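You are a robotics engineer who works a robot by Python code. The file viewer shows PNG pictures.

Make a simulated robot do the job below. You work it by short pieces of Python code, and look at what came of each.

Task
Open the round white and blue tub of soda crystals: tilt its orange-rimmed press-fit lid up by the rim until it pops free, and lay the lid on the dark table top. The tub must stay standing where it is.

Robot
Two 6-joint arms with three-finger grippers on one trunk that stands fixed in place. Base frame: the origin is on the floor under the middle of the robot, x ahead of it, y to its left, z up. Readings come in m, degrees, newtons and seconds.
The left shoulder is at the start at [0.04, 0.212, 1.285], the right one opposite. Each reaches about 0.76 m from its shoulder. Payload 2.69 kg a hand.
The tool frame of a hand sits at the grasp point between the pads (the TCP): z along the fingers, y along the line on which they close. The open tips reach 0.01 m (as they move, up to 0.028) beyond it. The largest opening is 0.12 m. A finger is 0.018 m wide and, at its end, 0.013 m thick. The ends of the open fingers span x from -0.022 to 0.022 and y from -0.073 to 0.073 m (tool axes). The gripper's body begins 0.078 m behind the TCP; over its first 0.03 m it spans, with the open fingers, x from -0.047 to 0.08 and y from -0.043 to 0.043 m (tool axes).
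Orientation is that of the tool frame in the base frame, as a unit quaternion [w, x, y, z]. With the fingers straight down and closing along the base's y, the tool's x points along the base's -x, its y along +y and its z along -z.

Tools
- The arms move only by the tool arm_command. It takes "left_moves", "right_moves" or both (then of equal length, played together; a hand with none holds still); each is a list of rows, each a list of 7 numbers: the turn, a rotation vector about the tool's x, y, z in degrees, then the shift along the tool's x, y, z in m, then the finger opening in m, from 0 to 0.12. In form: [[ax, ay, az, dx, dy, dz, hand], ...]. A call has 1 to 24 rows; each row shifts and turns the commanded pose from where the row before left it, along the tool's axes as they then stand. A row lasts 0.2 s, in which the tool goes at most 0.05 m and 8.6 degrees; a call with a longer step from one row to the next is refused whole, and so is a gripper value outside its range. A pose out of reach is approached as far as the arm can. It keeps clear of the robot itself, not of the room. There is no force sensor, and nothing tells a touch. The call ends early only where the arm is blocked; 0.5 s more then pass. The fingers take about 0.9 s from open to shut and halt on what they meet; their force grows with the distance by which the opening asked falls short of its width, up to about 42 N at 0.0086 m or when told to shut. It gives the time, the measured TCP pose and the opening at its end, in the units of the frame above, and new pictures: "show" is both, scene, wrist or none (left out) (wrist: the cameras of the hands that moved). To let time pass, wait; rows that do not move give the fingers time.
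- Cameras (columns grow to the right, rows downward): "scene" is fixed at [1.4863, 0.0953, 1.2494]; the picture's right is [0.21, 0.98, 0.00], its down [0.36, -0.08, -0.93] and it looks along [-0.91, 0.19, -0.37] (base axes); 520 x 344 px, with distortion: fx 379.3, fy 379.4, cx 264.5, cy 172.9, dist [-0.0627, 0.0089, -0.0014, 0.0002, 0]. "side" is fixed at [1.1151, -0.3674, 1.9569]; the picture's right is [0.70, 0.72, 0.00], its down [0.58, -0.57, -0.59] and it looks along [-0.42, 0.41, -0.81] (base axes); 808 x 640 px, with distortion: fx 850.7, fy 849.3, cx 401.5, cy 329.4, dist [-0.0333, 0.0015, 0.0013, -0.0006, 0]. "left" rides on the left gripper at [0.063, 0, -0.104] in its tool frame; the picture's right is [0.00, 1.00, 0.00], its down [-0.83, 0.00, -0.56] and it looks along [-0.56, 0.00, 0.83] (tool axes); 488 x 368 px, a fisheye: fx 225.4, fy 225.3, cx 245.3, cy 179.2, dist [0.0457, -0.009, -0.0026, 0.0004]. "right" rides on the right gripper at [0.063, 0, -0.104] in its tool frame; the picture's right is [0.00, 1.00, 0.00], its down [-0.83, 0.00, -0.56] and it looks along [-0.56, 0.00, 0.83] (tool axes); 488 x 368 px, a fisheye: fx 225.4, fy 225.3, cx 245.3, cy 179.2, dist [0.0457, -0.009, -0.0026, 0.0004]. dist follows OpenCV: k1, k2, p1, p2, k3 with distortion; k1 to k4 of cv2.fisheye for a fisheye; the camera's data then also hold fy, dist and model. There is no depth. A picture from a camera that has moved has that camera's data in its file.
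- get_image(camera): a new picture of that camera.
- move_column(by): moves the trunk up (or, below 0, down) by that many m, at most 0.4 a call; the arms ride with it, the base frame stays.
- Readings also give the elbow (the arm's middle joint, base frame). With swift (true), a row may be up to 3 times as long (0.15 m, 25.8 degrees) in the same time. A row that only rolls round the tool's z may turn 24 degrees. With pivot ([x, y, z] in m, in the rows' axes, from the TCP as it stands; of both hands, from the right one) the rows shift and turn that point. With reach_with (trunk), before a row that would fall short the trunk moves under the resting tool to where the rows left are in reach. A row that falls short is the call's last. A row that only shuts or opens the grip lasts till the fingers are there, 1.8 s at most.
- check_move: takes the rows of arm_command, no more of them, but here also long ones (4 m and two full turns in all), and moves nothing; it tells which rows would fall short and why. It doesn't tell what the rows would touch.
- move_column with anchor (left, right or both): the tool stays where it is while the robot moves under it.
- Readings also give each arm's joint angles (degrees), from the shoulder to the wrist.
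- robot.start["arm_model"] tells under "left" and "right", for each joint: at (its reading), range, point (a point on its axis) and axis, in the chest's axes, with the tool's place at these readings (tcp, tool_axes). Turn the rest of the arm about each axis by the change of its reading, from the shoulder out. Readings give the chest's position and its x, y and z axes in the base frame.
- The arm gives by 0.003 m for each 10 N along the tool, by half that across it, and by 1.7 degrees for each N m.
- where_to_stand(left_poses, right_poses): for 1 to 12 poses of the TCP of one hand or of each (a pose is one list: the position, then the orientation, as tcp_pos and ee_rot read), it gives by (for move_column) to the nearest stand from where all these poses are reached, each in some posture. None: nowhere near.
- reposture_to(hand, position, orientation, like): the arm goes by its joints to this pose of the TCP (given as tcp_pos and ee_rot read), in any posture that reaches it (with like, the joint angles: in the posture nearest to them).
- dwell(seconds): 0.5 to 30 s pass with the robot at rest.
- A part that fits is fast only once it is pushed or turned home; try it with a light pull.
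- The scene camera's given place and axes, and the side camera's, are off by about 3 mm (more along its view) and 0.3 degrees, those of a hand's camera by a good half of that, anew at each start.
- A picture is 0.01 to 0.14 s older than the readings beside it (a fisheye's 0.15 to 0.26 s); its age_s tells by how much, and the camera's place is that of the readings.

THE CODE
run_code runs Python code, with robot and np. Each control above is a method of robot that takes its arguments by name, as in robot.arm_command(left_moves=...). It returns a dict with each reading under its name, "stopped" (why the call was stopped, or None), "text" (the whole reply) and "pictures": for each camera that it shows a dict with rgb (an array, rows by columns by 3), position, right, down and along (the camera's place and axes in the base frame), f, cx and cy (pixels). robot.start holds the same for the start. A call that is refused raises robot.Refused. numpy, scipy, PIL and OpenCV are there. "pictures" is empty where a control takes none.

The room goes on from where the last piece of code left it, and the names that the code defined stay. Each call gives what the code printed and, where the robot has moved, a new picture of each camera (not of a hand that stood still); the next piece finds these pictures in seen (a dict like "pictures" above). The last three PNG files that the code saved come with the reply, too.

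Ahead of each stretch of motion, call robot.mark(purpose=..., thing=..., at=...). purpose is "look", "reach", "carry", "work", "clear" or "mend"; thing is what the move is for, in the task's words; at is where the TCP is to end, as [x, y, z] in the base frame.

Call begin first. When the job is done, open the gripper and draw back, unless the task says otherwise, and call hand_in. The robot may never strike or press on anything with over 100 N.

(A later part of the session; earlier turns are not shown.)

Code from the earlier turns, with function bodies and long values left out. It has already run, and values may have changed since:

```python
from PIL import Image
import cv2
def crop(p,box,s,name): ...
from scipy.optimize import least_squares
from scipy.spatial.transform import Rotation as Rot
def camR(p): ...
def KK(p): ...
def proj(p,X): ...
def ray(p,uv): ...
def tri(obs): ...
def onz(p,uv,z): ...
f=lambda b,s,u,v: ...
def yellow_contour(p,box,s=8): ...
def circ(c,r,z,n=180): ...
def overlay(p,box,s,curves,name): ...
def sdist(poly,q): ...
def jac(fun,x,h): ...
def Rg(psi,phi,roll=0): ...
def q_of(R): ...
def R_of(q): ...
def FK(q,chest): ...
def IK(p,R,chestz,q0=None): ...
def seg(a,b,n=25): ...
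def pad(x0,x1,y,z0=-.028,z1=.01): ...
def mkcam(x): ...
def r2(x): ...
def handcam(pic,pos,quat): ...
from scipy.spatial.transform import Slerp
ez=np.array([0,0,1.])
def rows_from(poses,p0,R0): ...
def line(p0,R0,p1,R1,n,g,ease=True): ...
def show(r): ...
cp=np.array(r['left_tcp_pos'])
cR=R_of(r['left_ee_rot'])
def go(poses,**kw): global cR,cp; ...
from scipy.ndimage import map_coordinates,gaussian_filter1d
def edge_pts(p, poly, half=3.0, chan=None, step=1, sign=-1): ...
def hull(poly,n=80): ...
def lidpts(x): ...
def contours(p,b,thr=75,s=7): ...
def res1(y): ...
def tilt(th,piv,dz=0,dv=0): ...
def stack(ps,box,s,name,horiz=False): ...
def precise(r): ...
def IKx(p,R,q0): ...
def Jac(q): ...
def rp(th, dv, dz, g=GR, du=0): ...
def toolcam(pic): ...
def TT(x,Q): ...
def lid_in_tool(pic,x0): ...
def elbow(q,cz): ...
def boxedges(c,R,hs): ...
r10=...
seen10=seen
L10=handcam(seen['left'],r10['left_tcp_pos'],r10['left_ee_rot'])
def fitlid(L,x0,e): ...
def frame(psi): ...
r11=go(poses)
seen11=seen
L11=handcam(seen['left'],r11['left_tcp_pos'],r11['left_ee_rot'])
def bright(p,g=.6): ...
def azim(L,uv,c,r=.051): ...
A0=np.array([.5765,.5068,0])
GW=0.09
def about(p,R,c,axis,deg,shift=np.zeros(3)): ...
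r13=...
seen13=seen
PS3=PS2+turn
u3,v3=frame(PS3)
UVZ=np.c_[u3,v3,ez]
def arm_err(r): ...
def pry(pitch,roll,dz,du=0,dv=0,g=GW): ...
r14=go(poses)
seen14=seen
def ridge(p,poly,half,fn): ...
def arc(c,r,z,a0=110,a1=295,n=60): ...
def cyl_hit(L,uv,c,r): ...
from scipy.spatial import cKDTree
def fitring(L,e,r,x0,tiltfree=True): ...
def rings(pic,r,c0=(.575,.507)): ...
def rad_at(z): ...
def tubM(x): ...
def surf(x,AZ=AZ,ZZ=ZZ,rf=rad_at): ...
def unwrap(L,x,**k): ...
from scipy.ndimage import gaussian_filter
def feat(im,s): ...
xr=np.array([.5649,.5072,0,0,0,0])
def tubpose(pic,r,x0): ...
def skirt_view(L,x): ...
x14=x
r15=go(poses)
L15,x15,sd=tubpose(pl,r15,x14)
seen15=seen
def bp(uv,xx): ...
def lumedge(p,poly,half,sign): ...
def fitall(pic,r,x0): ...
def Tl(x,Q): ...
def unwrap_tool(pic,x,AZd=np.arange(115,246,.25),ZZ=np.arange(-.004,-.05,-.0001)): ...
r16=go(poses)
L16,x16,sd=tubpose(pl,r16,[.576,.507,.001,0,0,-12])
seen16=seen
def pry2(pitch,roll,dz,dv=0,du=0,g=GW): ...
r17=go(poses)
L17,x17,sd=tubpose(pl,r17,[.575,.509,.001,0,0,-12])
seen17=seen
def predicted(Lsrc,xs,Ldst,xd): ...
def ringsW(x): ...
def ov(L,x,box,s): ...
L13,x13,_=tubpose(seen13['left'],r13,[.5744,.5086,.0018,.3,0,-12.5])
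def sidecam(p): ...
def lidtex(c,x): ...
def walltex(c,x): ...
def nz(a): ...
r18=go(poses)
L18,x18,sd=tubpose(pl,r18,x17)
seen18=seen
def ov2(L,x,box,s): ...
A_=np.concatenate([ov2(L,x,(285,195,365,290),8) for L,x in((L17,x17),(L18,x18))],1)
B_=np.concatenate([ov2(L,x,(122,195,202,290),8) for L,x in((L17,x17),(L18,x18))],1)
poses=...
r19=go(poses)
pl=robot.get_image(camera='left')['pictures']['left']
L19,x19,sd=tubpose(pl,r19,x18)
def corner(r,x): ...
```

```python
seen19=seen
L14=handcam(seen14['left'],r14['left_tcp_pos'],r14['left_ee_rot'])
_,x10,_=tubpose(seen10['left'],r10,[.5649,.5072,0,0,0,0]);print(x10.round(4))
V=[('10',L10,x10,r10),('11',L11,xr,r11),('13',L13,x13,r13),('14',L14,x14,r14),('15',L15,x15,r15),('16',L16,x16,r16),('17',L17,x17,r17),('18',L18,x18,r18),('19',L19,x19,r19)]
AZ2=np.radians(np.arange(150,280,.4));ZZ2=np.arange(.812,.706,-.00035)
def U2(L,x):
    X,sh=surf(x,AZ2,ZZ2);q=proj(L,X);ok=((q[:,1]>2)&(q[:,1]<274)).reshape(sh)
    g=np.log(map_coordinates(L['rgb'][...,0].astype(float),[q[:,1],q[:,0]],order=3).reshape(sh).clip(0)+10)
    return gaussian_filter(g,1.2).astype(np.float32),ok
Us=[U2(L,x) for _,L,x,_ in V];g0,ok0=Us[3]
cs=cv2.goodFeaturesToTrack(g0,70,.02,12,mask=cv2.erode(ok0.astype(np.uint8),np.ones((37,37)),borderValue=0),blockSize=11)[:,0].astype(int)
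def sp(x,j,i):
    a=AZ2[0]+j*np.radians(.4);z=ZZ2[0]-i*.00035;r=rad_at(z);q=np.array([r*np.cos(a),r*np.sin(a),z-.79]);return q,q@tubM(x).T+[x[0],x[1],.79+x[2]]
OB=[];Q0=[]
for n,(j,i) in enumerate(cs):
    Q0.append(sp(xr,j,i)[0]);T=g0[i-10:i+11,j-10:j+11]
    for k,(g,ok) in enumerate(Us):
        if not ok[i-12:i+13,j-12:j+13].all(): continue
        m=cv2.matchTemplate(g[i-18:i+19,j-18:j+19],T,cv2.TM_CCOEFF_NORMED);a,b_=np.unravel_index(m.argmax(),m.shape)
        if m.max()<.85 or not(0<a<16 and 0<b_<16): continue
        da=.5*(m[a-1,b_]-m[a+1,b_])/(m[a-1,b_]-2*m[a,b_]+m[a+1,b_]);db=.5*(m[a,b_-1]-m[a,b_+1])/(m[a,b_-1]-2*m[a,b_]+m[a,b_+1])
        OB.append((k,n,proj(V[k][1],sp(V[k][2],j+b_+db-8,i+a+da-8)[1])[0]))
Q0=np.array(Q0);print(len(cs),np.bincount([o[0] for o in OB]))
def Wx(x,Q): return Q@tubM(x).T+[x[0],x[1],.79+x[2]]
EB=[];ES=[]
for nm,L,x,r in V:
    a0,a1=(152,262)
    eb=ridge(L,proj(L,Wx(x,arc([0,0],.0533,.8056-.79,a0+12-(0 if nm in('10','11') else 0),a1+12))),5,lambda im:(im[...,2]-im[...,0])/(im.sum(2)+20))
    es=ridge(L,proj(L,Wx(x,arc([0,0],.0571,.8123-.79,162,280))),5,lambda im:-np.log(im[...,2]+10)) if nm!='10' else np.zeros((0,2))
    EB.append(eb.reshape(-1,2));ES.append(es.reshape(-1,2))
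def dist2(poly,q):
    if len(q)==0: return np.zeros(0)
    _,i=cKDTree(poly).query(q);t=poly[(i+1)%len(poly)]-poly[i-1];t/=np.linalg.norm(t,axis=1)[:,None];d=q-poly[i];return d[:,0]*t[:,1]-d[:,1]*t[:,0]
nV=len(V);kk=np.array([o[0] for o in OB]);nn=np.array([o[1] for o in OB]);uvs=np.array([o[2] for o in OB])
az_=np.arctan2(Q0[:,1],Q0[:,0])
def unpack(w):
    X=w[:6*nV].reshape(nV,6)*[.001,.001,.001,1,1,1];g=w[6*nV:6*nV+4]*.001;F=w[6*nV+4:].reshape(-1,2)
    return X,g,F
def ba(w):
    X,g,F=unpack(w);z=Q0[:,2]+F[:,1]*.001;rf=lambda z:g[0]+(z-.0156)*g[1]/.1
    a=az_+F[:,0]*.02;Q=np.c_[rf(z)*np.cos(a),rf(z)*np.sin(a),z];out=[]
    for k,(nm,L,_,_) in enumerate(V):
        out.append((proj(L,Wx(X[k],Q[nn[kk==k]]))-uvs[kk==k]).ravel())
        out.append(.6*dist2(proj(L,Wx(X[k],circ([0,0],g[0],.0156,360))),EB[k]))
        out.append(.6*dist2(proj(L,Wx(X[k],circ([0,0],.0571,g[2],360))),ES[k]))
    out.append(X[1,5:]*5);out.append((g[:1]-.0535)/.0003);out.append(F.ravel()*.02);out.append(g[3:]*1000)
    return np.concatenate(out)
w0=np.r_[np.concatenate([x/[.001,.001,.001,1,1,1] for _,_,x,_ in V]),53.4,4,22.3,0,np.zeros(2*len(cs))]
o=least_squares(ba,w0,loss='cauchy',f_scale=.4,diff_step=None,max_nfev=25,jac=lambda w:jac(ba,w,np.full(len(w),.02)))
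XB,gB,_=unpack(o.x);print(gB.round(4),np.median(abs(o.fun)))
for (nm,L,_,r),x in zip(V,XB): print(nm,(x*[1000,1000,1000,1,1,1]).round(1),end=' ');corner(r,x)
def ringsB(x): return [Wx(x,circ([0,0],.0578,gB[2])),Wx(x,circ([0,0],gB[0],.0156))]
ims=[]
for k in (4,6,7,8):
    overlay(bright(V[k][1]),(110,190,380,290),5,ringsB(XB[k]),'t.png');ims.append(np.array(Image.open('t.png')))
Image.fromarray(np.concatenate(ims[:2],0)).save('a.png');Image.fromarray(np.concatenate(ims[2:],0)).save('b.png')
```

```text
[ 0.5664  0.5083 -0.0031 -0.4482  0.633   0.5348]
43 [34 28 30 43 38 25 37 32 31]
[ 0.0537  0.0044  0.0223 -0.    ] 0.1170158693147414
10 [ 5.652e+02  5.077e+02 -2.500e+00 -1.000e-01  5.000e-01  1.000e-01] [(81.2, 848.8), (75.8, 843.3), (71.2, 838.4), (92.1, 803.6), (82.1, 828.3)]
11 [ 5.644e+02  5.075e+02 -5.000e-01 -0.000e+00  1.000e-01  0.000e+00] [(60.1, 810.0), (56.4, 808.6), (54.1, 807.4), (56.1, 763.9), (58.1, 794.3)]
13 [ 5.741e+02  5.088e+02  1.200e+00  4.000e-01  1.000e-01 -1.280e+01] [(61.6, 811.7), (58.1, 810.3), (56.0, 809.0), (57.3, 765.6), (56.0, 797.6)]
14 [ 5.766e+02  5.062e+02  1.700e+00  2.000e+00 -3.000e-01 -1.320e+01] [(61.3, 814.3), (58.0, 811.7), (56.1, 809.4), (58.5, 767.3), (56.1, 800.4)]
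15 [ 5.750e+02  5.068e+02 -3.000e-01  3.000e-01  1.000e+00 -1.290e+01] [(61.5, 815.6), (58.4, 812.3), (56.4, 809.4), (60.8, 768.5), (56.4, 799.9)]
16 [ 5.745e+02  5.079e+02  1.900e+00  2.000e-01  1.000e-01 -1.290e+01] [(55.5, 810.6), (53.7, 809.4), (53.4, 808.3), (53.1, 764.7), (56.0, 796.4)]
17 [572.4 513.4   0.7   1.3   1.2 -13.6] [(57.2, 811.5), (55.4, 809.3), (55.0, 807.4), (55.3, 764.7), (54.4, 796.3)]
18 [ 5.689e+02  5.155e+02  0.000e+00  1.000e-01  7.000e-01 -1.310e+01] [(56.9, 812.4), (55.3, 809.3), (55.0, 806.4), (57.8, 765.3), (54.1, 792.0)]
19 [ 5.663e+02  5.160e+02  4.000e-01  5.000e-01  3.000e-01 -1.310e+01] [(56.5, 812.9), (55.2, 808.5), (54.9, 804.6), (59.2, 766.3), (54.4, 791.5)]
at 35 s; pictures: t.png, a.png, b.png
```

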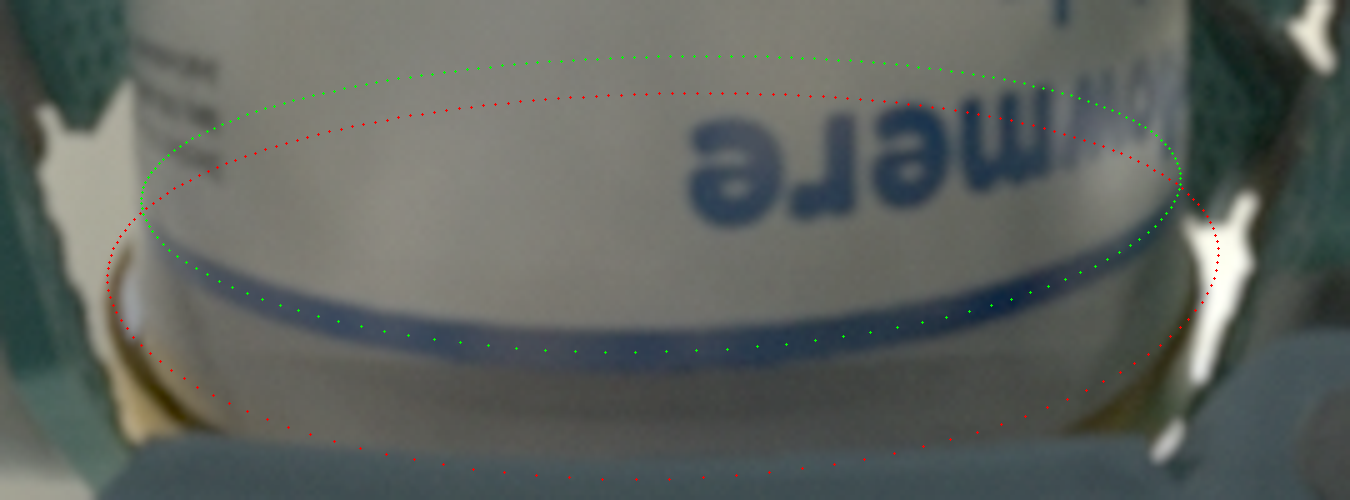

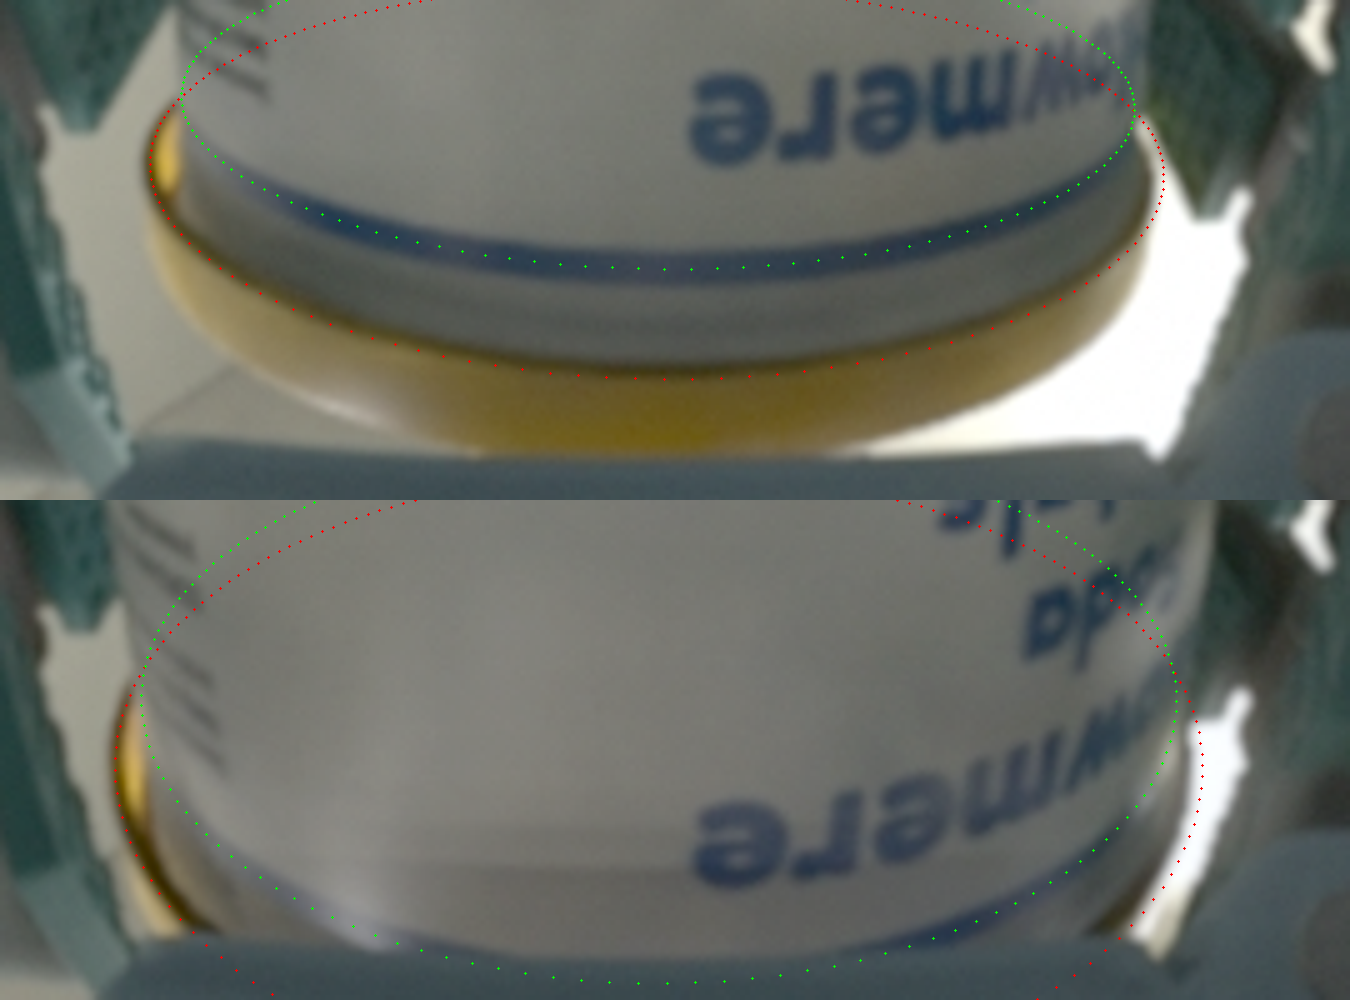

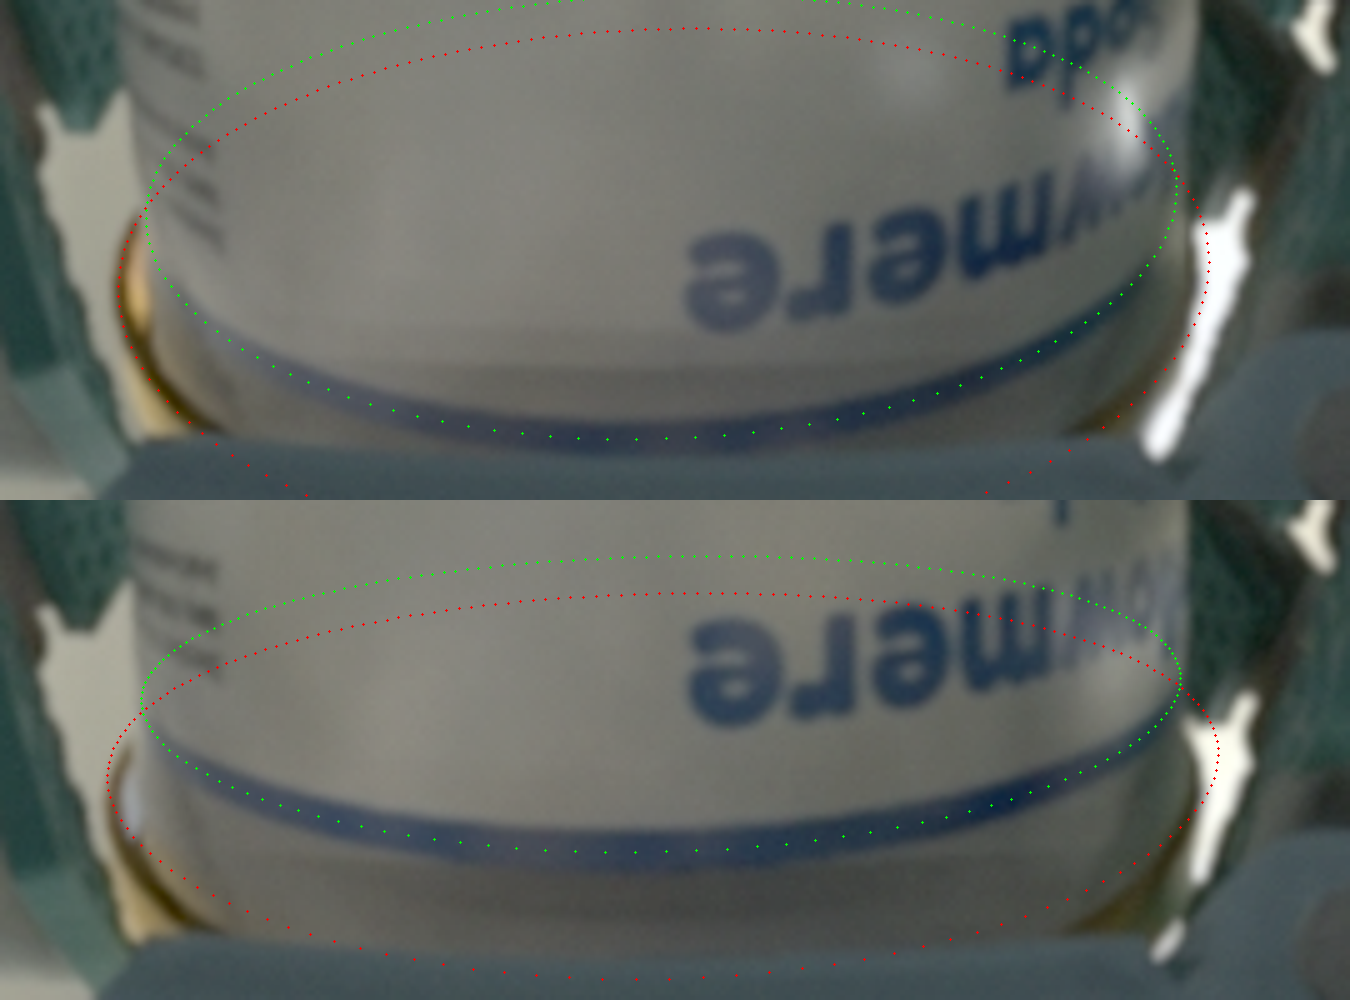

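```python
stack([seen17['scene'],seen18['scene'],seen19['scene']],(310,165,375,235),9,'a.png',True)
stack([seen17['side'],seen18['side'],seen19['side']],(495,210,580,310),7,'b.png',True)
def tiltpts(Q,hz,ang,lift=0):
    # lid points (tub frame) tilted about the rim edge at azimuth hz
    d=np.array([np.cos(np.radians(hz)),np.sin(np.radians(hz)),0]);c=d*.055+[0,0,.029]
    return (Q-c)@Rot.from_rotvec(np.radians(ang)*np.cross(ez,d)).as_matrix().T+c+[0,0,lift]
def scenecam(p,off): 
    c=dict(p);c['cx']=p['cx']+off[0];c['cy']=p['cy']+off[1];return c
lidQ=lidpts([0,0,.0578,.0223+.0092,.0092]);labQ=circ([0,0],.0484,.0300)
def fixed_edges(p,x,hz,ang,off):
    c=scenecam(p,off);return edge_pts(c,hull(proj(c,Wx(x,tiltpts(lidQ,hz,ang)))),2.5)
offs={}
for cam,o0 in(('side',(-5,-2)),('scene',(-.5,0))):
    e=fixed_edges(seen17[cam],XB[6],0,0,o0)
    fn=lambda o_:sdist(proj(scenecam(seen17[cam],o_),Wx(XB[6],lidQ)),e)
    offs[cam]=least_squares(fn,o0,jac=lambda z:jac(fn,z,[.1,.1]),loss='cauchy',f_scale=.3).x
print(offs)
def lidstate(s,L,x,t0=(0.01,0.01,0)):
    t=np.array(t0,float)
    Q=lambda t,q:Wx(x,tiltpts(q,np.degrees(np.arctan2(t[1],t[0])),np.hypot(t[0],t[1]),t[2]*.001))
    for half in(3,2.5,2):
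        E_={c:edge_pts(scenecam(s[c],offs[c]),hull(proj(scenecam(s[c],offs[c]),Q(t,lidQ))),half) for c in offs}
        fn=lambda t:np.concatenate([sdist(proj(scenecam(s[c],offs[c]),Q(t,lidQ)),E_[c]) for c in offs])
        t=least_squares(fn,t,jac=lambda z:jac(fn,z,[.2]*3),loss='cauchy',f_scale=.3).x
    print('low edge azimuth (tub frame)',np.degrees(np.arctan2(t[1],t[0])).round(0),'tilt',np.hypot(t[0],t[1]).round(1),'lift',t[2].round(1))
    return t,Q
for s,k in((seen16,5),(seen17,6),(seen18,7)): lidstate(s,V[k][1],XB[k],(.5,.1,0))
t19,Qf=lidstate(seen19,L19,XB[8],(3,0,0))
overlay(bright(L19),(110,190,380,290),5,[Qf(t19,circ([0,0],.0578,.0223))],'c.png')
```

```text
{'side': array([-5.2960688 , -1.85088113]), 'scene': array([-0.84333291, -0.35724373])}
low edge azimuth (tub frame) -11.0 tilt 1.2 lift -3.4
low edge azimuth (tub frame) -66.0 tilt 0.6 lift -0.5
low edge azimuth (tub frame) -46.0 tilt 1.3 lift -1.8
low edge azimuth (tub frame) 27.0 tilt 3.7 lift -2.1
at 35 s; pictures: a.png, b.png, c.png
```

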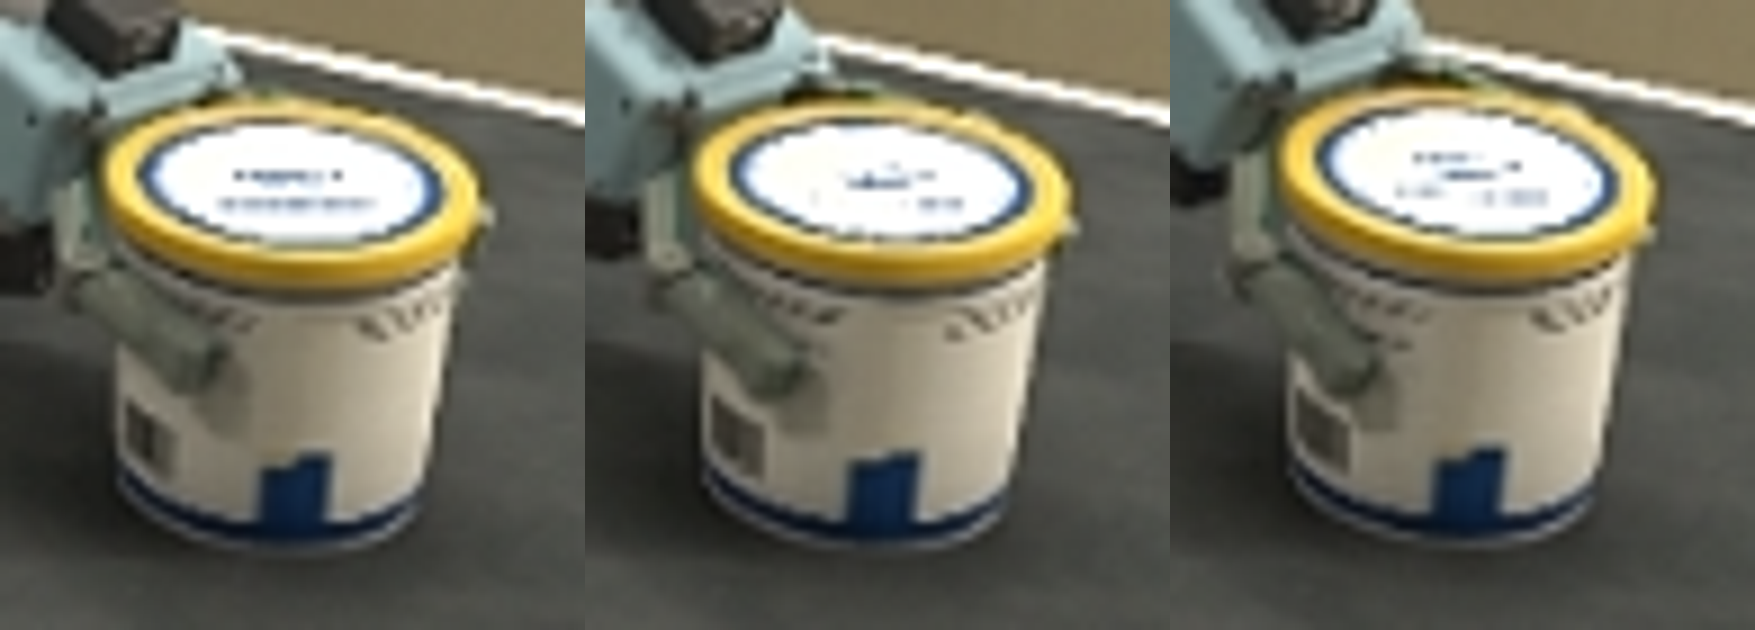

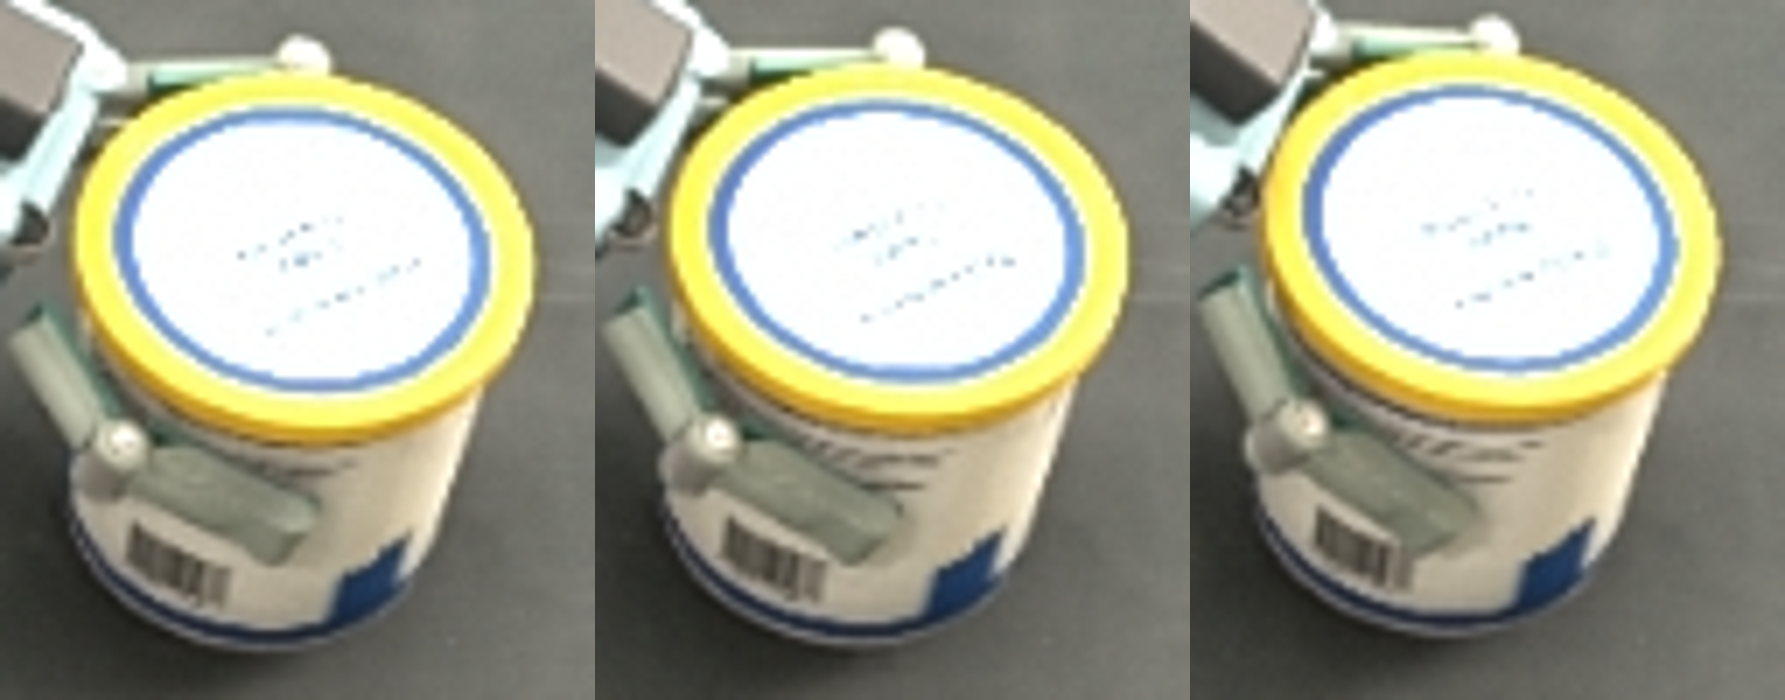

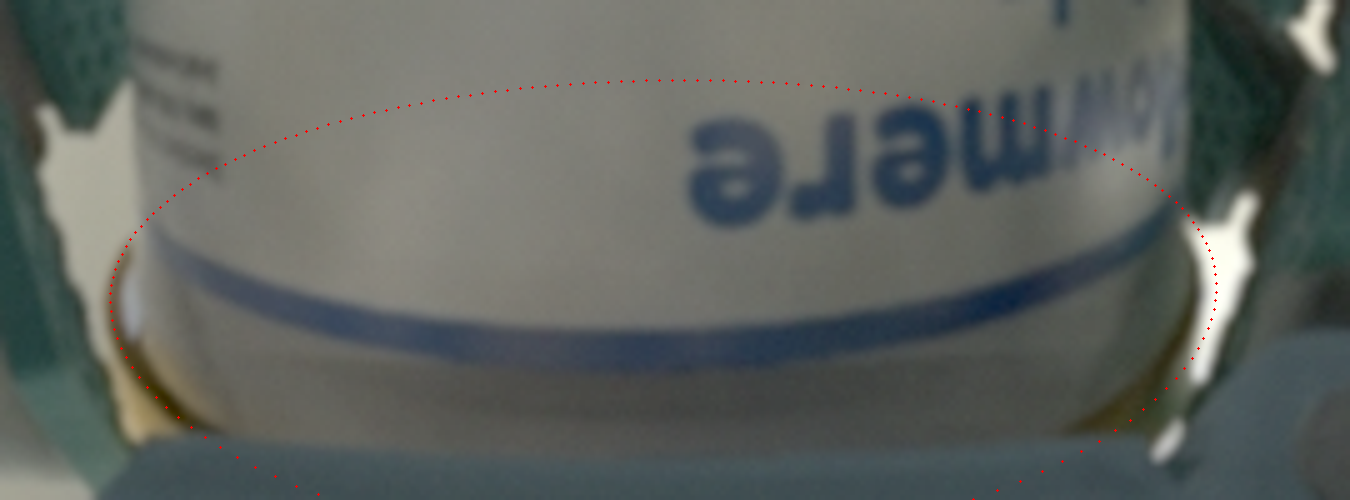

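```python
def in_tool(r,X): return (X-np.array(r['left_tcp_pos']))@R_of(r['left_ee_rot'])
# refine lid pose with the hand picture too
def lidfull(s,L,x,t0):
    t=np.array(t0,float)
    Q=lambda t,q:Wx(x,tiltpts(q,np.degrees(np.arctan2(t[1],t[0])),np.hypot(t[0],t[1]),t[2]*.001)+np.r_[t[3:5]*.001,0])
    for half in(3,2.5,2):
        cams={c:scenecam(s[c],offs[c]) for c in offs}
        E_={c:edge_pts(cams[c],hull(proj(cams[c],Q(t,lidQ))),half) for c in offs}
        es=ridge(L,proj(L,Q(t,arc([0,0],.0571,.0223,125,300,120))),half+1,lambda im:-np.log(im[...,2]+10))
        es=es[es[:,1]>250]
        fn=lambda t:np.r_[np.concatenate([sdist(proj(scenecam(s[c],offs[c]+t[5+2*i:7+2*i]),Q(t,lidQ)),E_[c]) for i,c in enumerate(offs)]),dist2(proj(L,Q(t,circ([0,0],.0571,.0223,360))),es),t[3:5]/.7,t[5:]/.5]
        t=least_squares(fn,t,jac=lambda z:jac(fn,z,[.2]*9),loss='cauchy',f_scale=.5).x
    print('low edge azimuth (world)',(np.degrees(np.arctan2(t[1],t[0]))+x[5]).round(0),'tilt',np.hypot(t[0],t[1]).round(1),'lift,shift',t[2:5].round(1),t[5:].round(1),len(es))
    return t,Q
for s,k in((seen17,6),(seen18,7)): lidfull(s,V[k][1],XB[k],[.5,.1]+[0]*7)
t19,Qf=lidfull(seen19,L19,XB[8],[3.3,1,-1]+[0]*6)
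top=in_tool(r19,Qf(t19,circ([0,0],.0578,.0315)));bot=in_tool(r19,Qf(t19,circ([0,0],.0578,.0223)))
print('nearest to palm',top[top[:,2].argmin()].round(4),bot[bot[:,2].argmin()].round(4))
for nm,Cc,sg,x0,x1 in(('pair',bot,1,-.022,.022),('pair top',top,1,-.022,.022),('single',bot,-1,-.009,.009),('single top',top,-1,-.009,.009)):
    d=(0.0556-sg*Cc[:,1])*.819+(-0.0386-Cc[:,2])*(-.573);dx=np.maximum(x0-Cc[:,0],Cc[:,0]-x1)
    m=(Cc[:,2]<-.035)&(sg*Cc[:,1]>0.02);dd=np.where((d>0)&(dx>0),np.hypot(d,dx),np.maximum(d,dx));i=np.where(m)[0][dd[m].argmin()];print(nm,Cc[i].round(4),d[i].round(4),dx[i].round(4))
overlay(bright(L19),(110,190,380,290),5,[Qf(t19,circ([0,0],.0578,.0223))],'c.png')
crop(seen19['side'],(450,190,580,310),10,'b.png')
```

```text
low edge azimuth (world) -95.0 tilt 0.6 lift,shift [ 0.9  1.6 -0.1] [-0.5 -0.1 -0.1  0.2] 30
low edge azimuth (world) -59.0 tilt 1.2 lift,shift [ 0.5  1.7 -0.1] [0.2 0.4 0.1 0.5] 34
low edge azimuth (world) 9.0 tilt 3.1 lift,shift [-0.7  1.6 -0.4] [ 1.2 -0.1  0.6  0.1] 38
nearest to palm [-0.014  -0.0018 -0.0733] [-0.0057 -0.0018 -0.0692]
pair [-0.0174  0.0474 -0.0452] 0.0029 -0.0046
pair top [-0.0228  0.0427 -0.0551] 0.0012 0.0008
single [-0.012  -0.0389 -0.0568] 0.0033 0.003
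single top [-0.0176 -0.0306 -0.0661] 0.0047 0.0086
at 35 s; pictures: c.png, b.png
```

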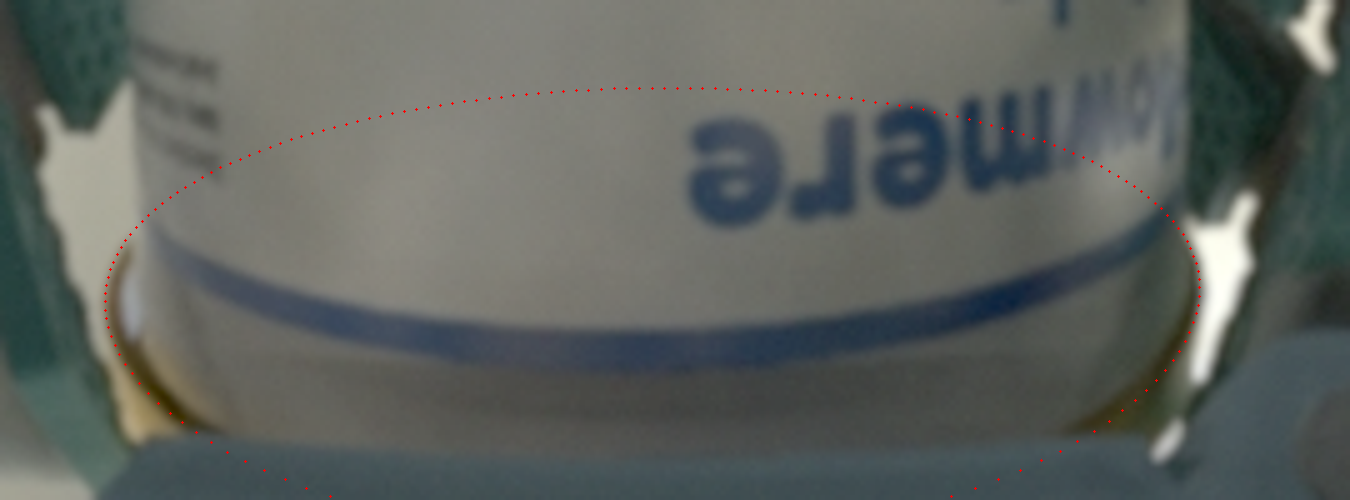

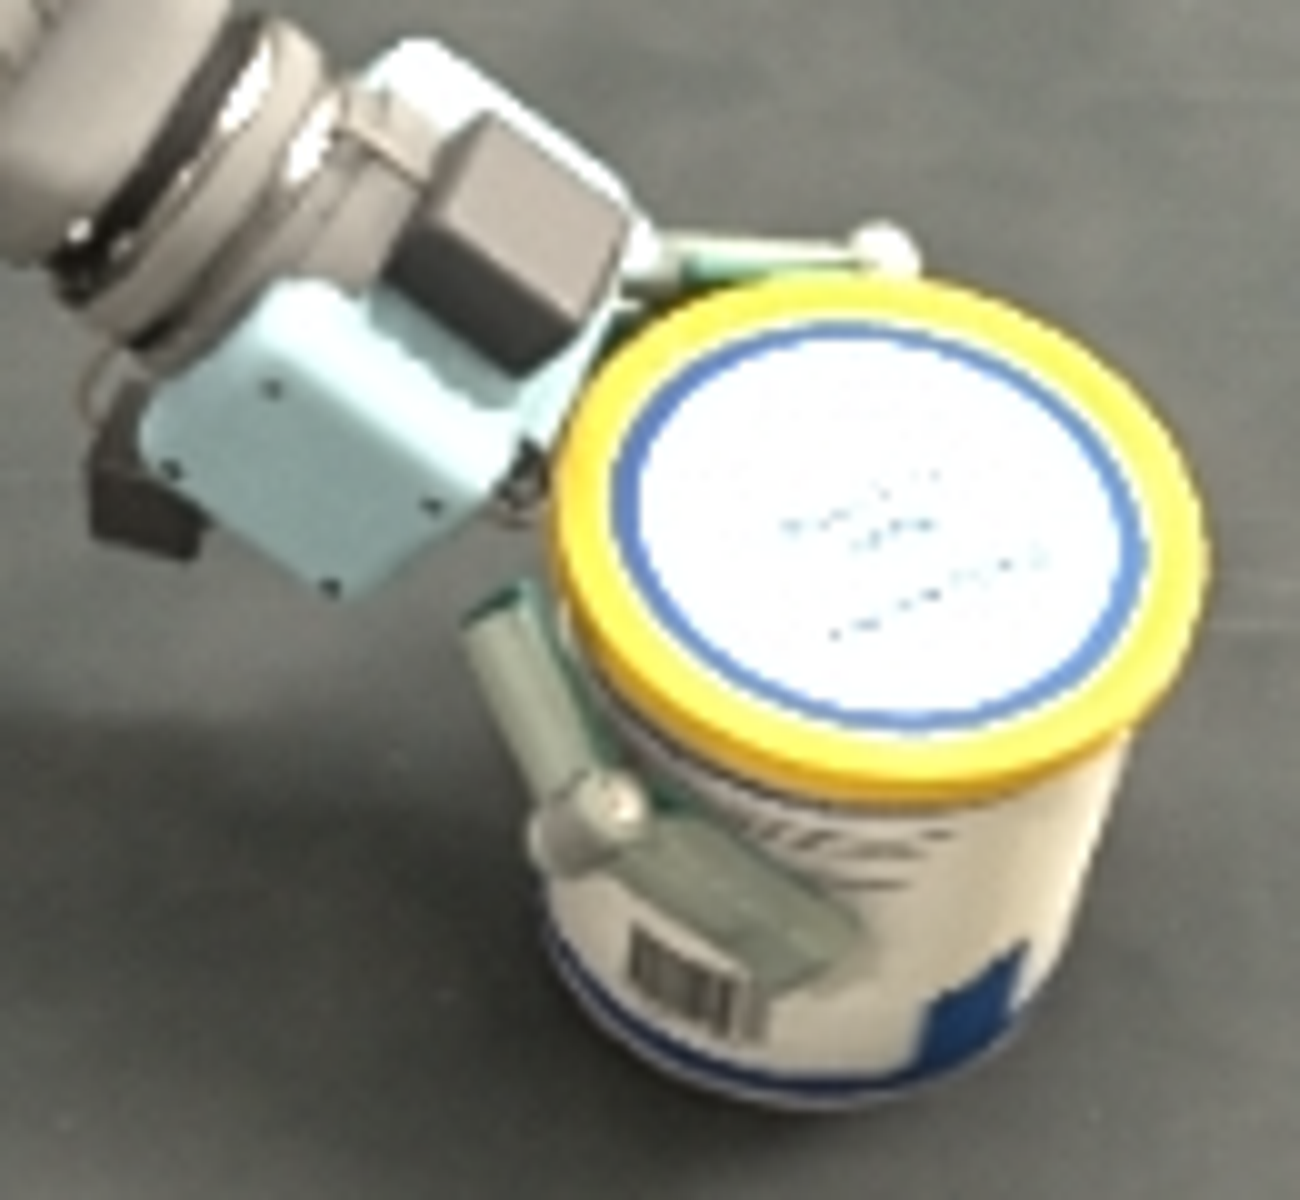

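```python
def skirt_only(L,x):
    t=np.zeros(5)
    Q=lambda t,q:Wx(x,q@Rot.from_rotvec(np.radians([t[3],t[4],0])).as_matrix().T+t[:3]*.001+[0,0,.0223])
    for half in(4,3,2):
        es=ridge(L,proj(L,Q(t,arc([0,0],.0571,0,135,300,160))),half,lambda im:-np.log(im[...,2]+10))
        fn=lambda t:np.r_[dist2(proj(L,Q(t,circ([0,0],.0571,0,360))),es),t[3:]/.3]
        t=least_squares(fn,t,jac=lambda z:jac(fn,z,[.2]*5),loss='cauchy',f_scale=.4).x
    return t.round(1),len(es)
for k,s in((1,seen11),(2,seen13),(3,seen14),(4,seen15),(5,seen16),(6,seen17),(7,seen18)):
    print(V[k][0],skirt_only(V[k][1],XB[k]),end=' ');lidfull(s,V[k][1],XB[k],[.5,.1]+[0]*7)
ims=[]
for k in (1,2,3,5,6,7):
    overlay(bright(V[k][1]),(120,195,370,285),4,ringsB(XB[k]),'t.png');ims.append(np.array(Image.open('t.png')))
Image.fromarray(np.concatenate(ims[:3],0)).save('a.png');Image.fromarray(np.concatenate(ims[3:],0)).save('b.png')
```

```text
11 (array([ 0.3,  0. , -0. , -0. ,  0.6]), 107) low edge azimuth (world) -21.0 tilt 0.4 lift,shift [-0.5  0.1 -0.1] [-0.  -0.1  0.  -0.2] 34
13 (array([ 0.3,  0.1, -0. ,  0. ,  0.7]), 113) low edge azimuth (world) -6.0 tilt 0.8 lift,shift [-1.8 -0.  -0.2] [0.5 0.5 0.1 0.3] 35
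14 (array([0.9, 0.1, 0.5, 0.3, 0.9]), 156) low edge azimuth (world) -44.0 tilt 0.9 lift,shift [-0.5  0.7 -0.1] [-0.5 -0.2 -0.3  0.1] 54
15 (array([ 1.3, -0.3,  1.2,  1.1, -0.2]), 158) low edge azimuth (world) -125.0 tilt 1.1 lift,shift [ 0.4  1.2 -0.1] [-0.1 -0.3  0.1  0.2] 43
16 (array([ 1.3, -0.1, -1.5, -0.1, -0. ]), 69) low edge azimuth (world) -38.0 tilt 1.0 lift,shift [-2.5  1.4 -0.2] [ 0.1 -0.1  0.  -0. ] 26
17 (array([ 1.4, -0.1, -0. , -0. ,  0.7]), 83) low edge azimuth (world) -95.0 tilt 0.6 lift,shift [ 0.9  1.6 -0.1] [-0.5 -0.1 -0.1  0.2] 30
18 (array([ 1.2, -0.1,  0.3, -0. ,  1.4]), 85) low edge azimuth (world) -59.0 tilt 1.2 lift,shift [ 0.5  1.7 -0.1] [0.2 0.4 0.1 0.5] 34
at 35 s; pictures: t.png, a.png, b.png
```

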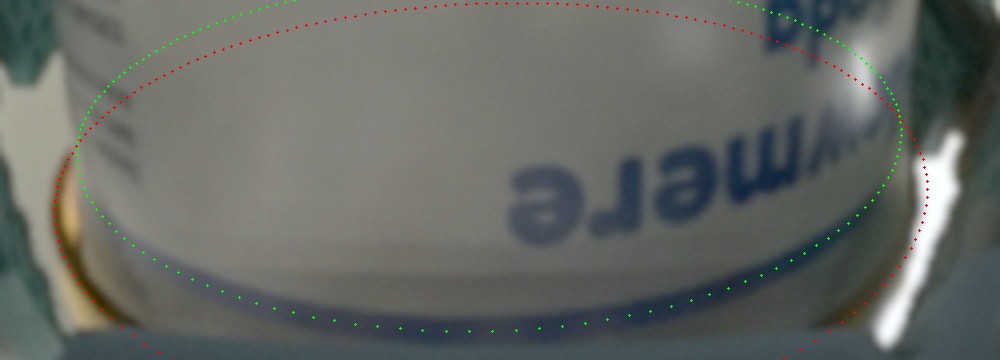

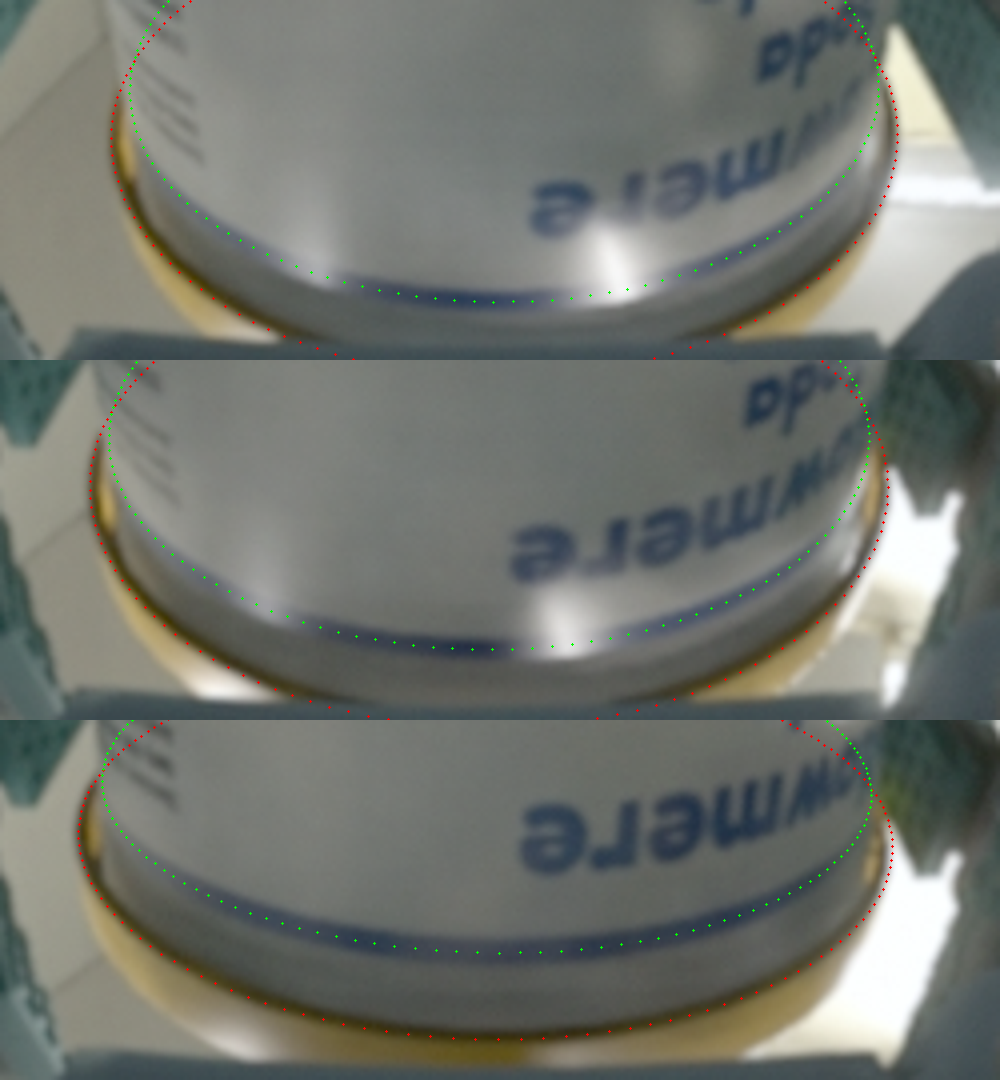

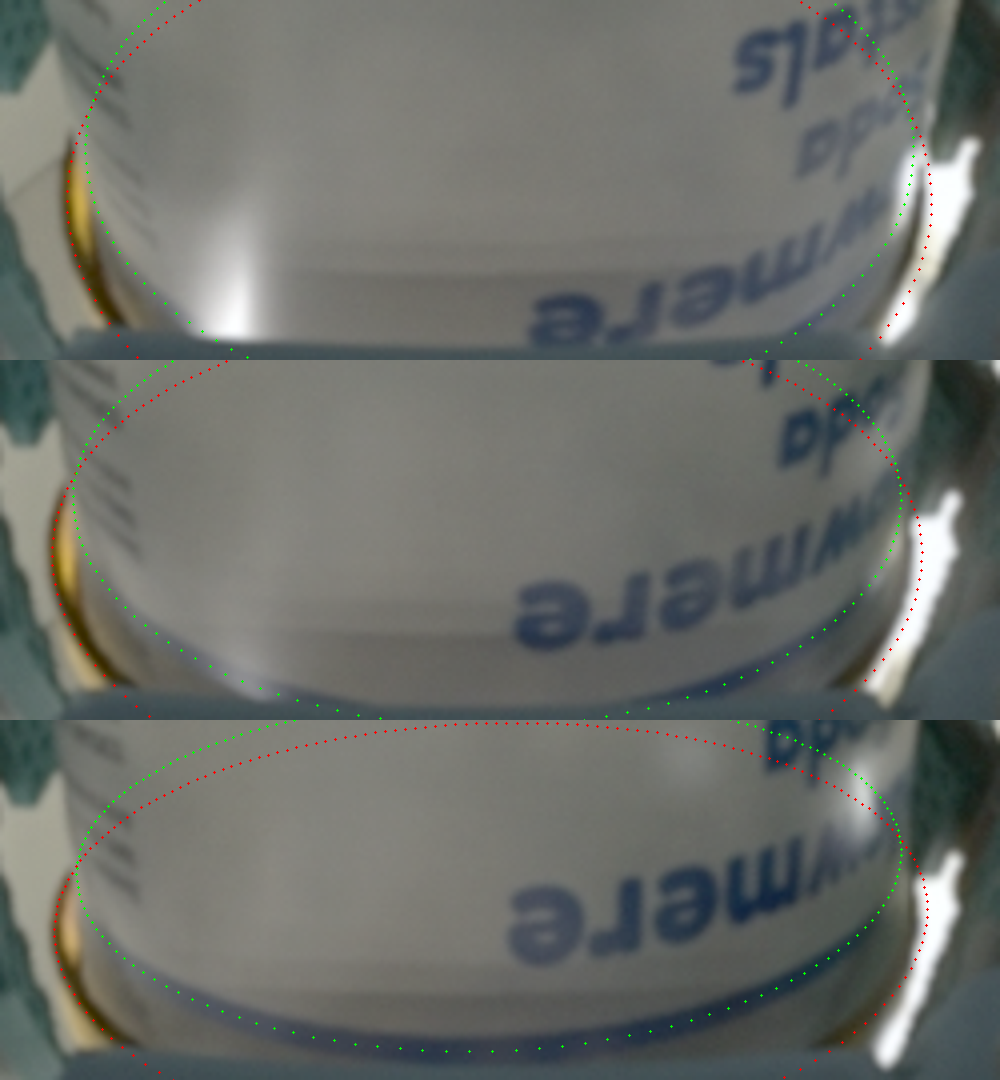

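```python
pn,Rn,_=pry2(22,1.5,-.010+.0079,.0178-.0046,-.0045+.001)
pn=cp+UVZ@np.array([.001,-.0046,.0079])
sh=np.array([.5765-XB[8][0],.5068-XB[8][1],0]);print(sh)
hp=(cp+pn)/2;hR=Slerp([0,1],Rot.from_matrix([cR,Rn]))(.5).as_matrix()
poses=[(hp,hR,GW),(pn,Rn,GW)]+[(pn+sh*t,Rn,GW) for t in (.3,.7,1)]
robot.mark(purpose='mend',thing='tub, back to its first place',at=[float(a) for a in poses[-1][0]])
PH4=28;R5=Rg(PS3,PH4);pre2=A0-0.060*u3+0.823*ez
print(IK(A0+.818*ez,R5,1.048,r19['left_joint angles']))
pe=pn+sh
poses+=[(pe,Rn,GW),(pe,Rn,.12)]
out=[(pe-.012*u3,Rn,.12),(pe-.032*u3,Rn,.12)]+line(pe-.032*u3,Rn,pre2-.004*u3-.022*ez,Rg(PS3,47),2,.12,ease=False)
out+=line(out[-1][0],out[-1][1],pre2,R5,3,.12,ease=False)
print(robot.check_move(left_moves=rows_from(poses+out,cp,cR))['text'])
r20=go(poses)
crop(bright(robot.get_image(camera='left')['pictures']['left']),(70,110,420,310),4,'a.png')
stack([seen13['scene'],r20['pictures']['scene']],(295,160,375,240),10,'c.png',True)
```

```text
[ 0.01025    -0.00916994  0.        ]
(array([ 61. ,  32.4,   0. ,  46.6,  16.5, -82.8,  -0.8]), 0.0)
every row is in reach
None 36.5 [0.578  0.5088 0.7774] [0.49, -0.16, 0.85, 0.106] 0.1199 [25.9, 36.4, 0.0, 76.7, 15.9, -47.0, 18.2] [0.0011, 0.0013, 1.0485]
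err mm [ 0.3  0.2 -0.6] deg [-0.16 -0.19 -0.21]
at 36 s; pictures: scene, left, side, a.png, c.png
```

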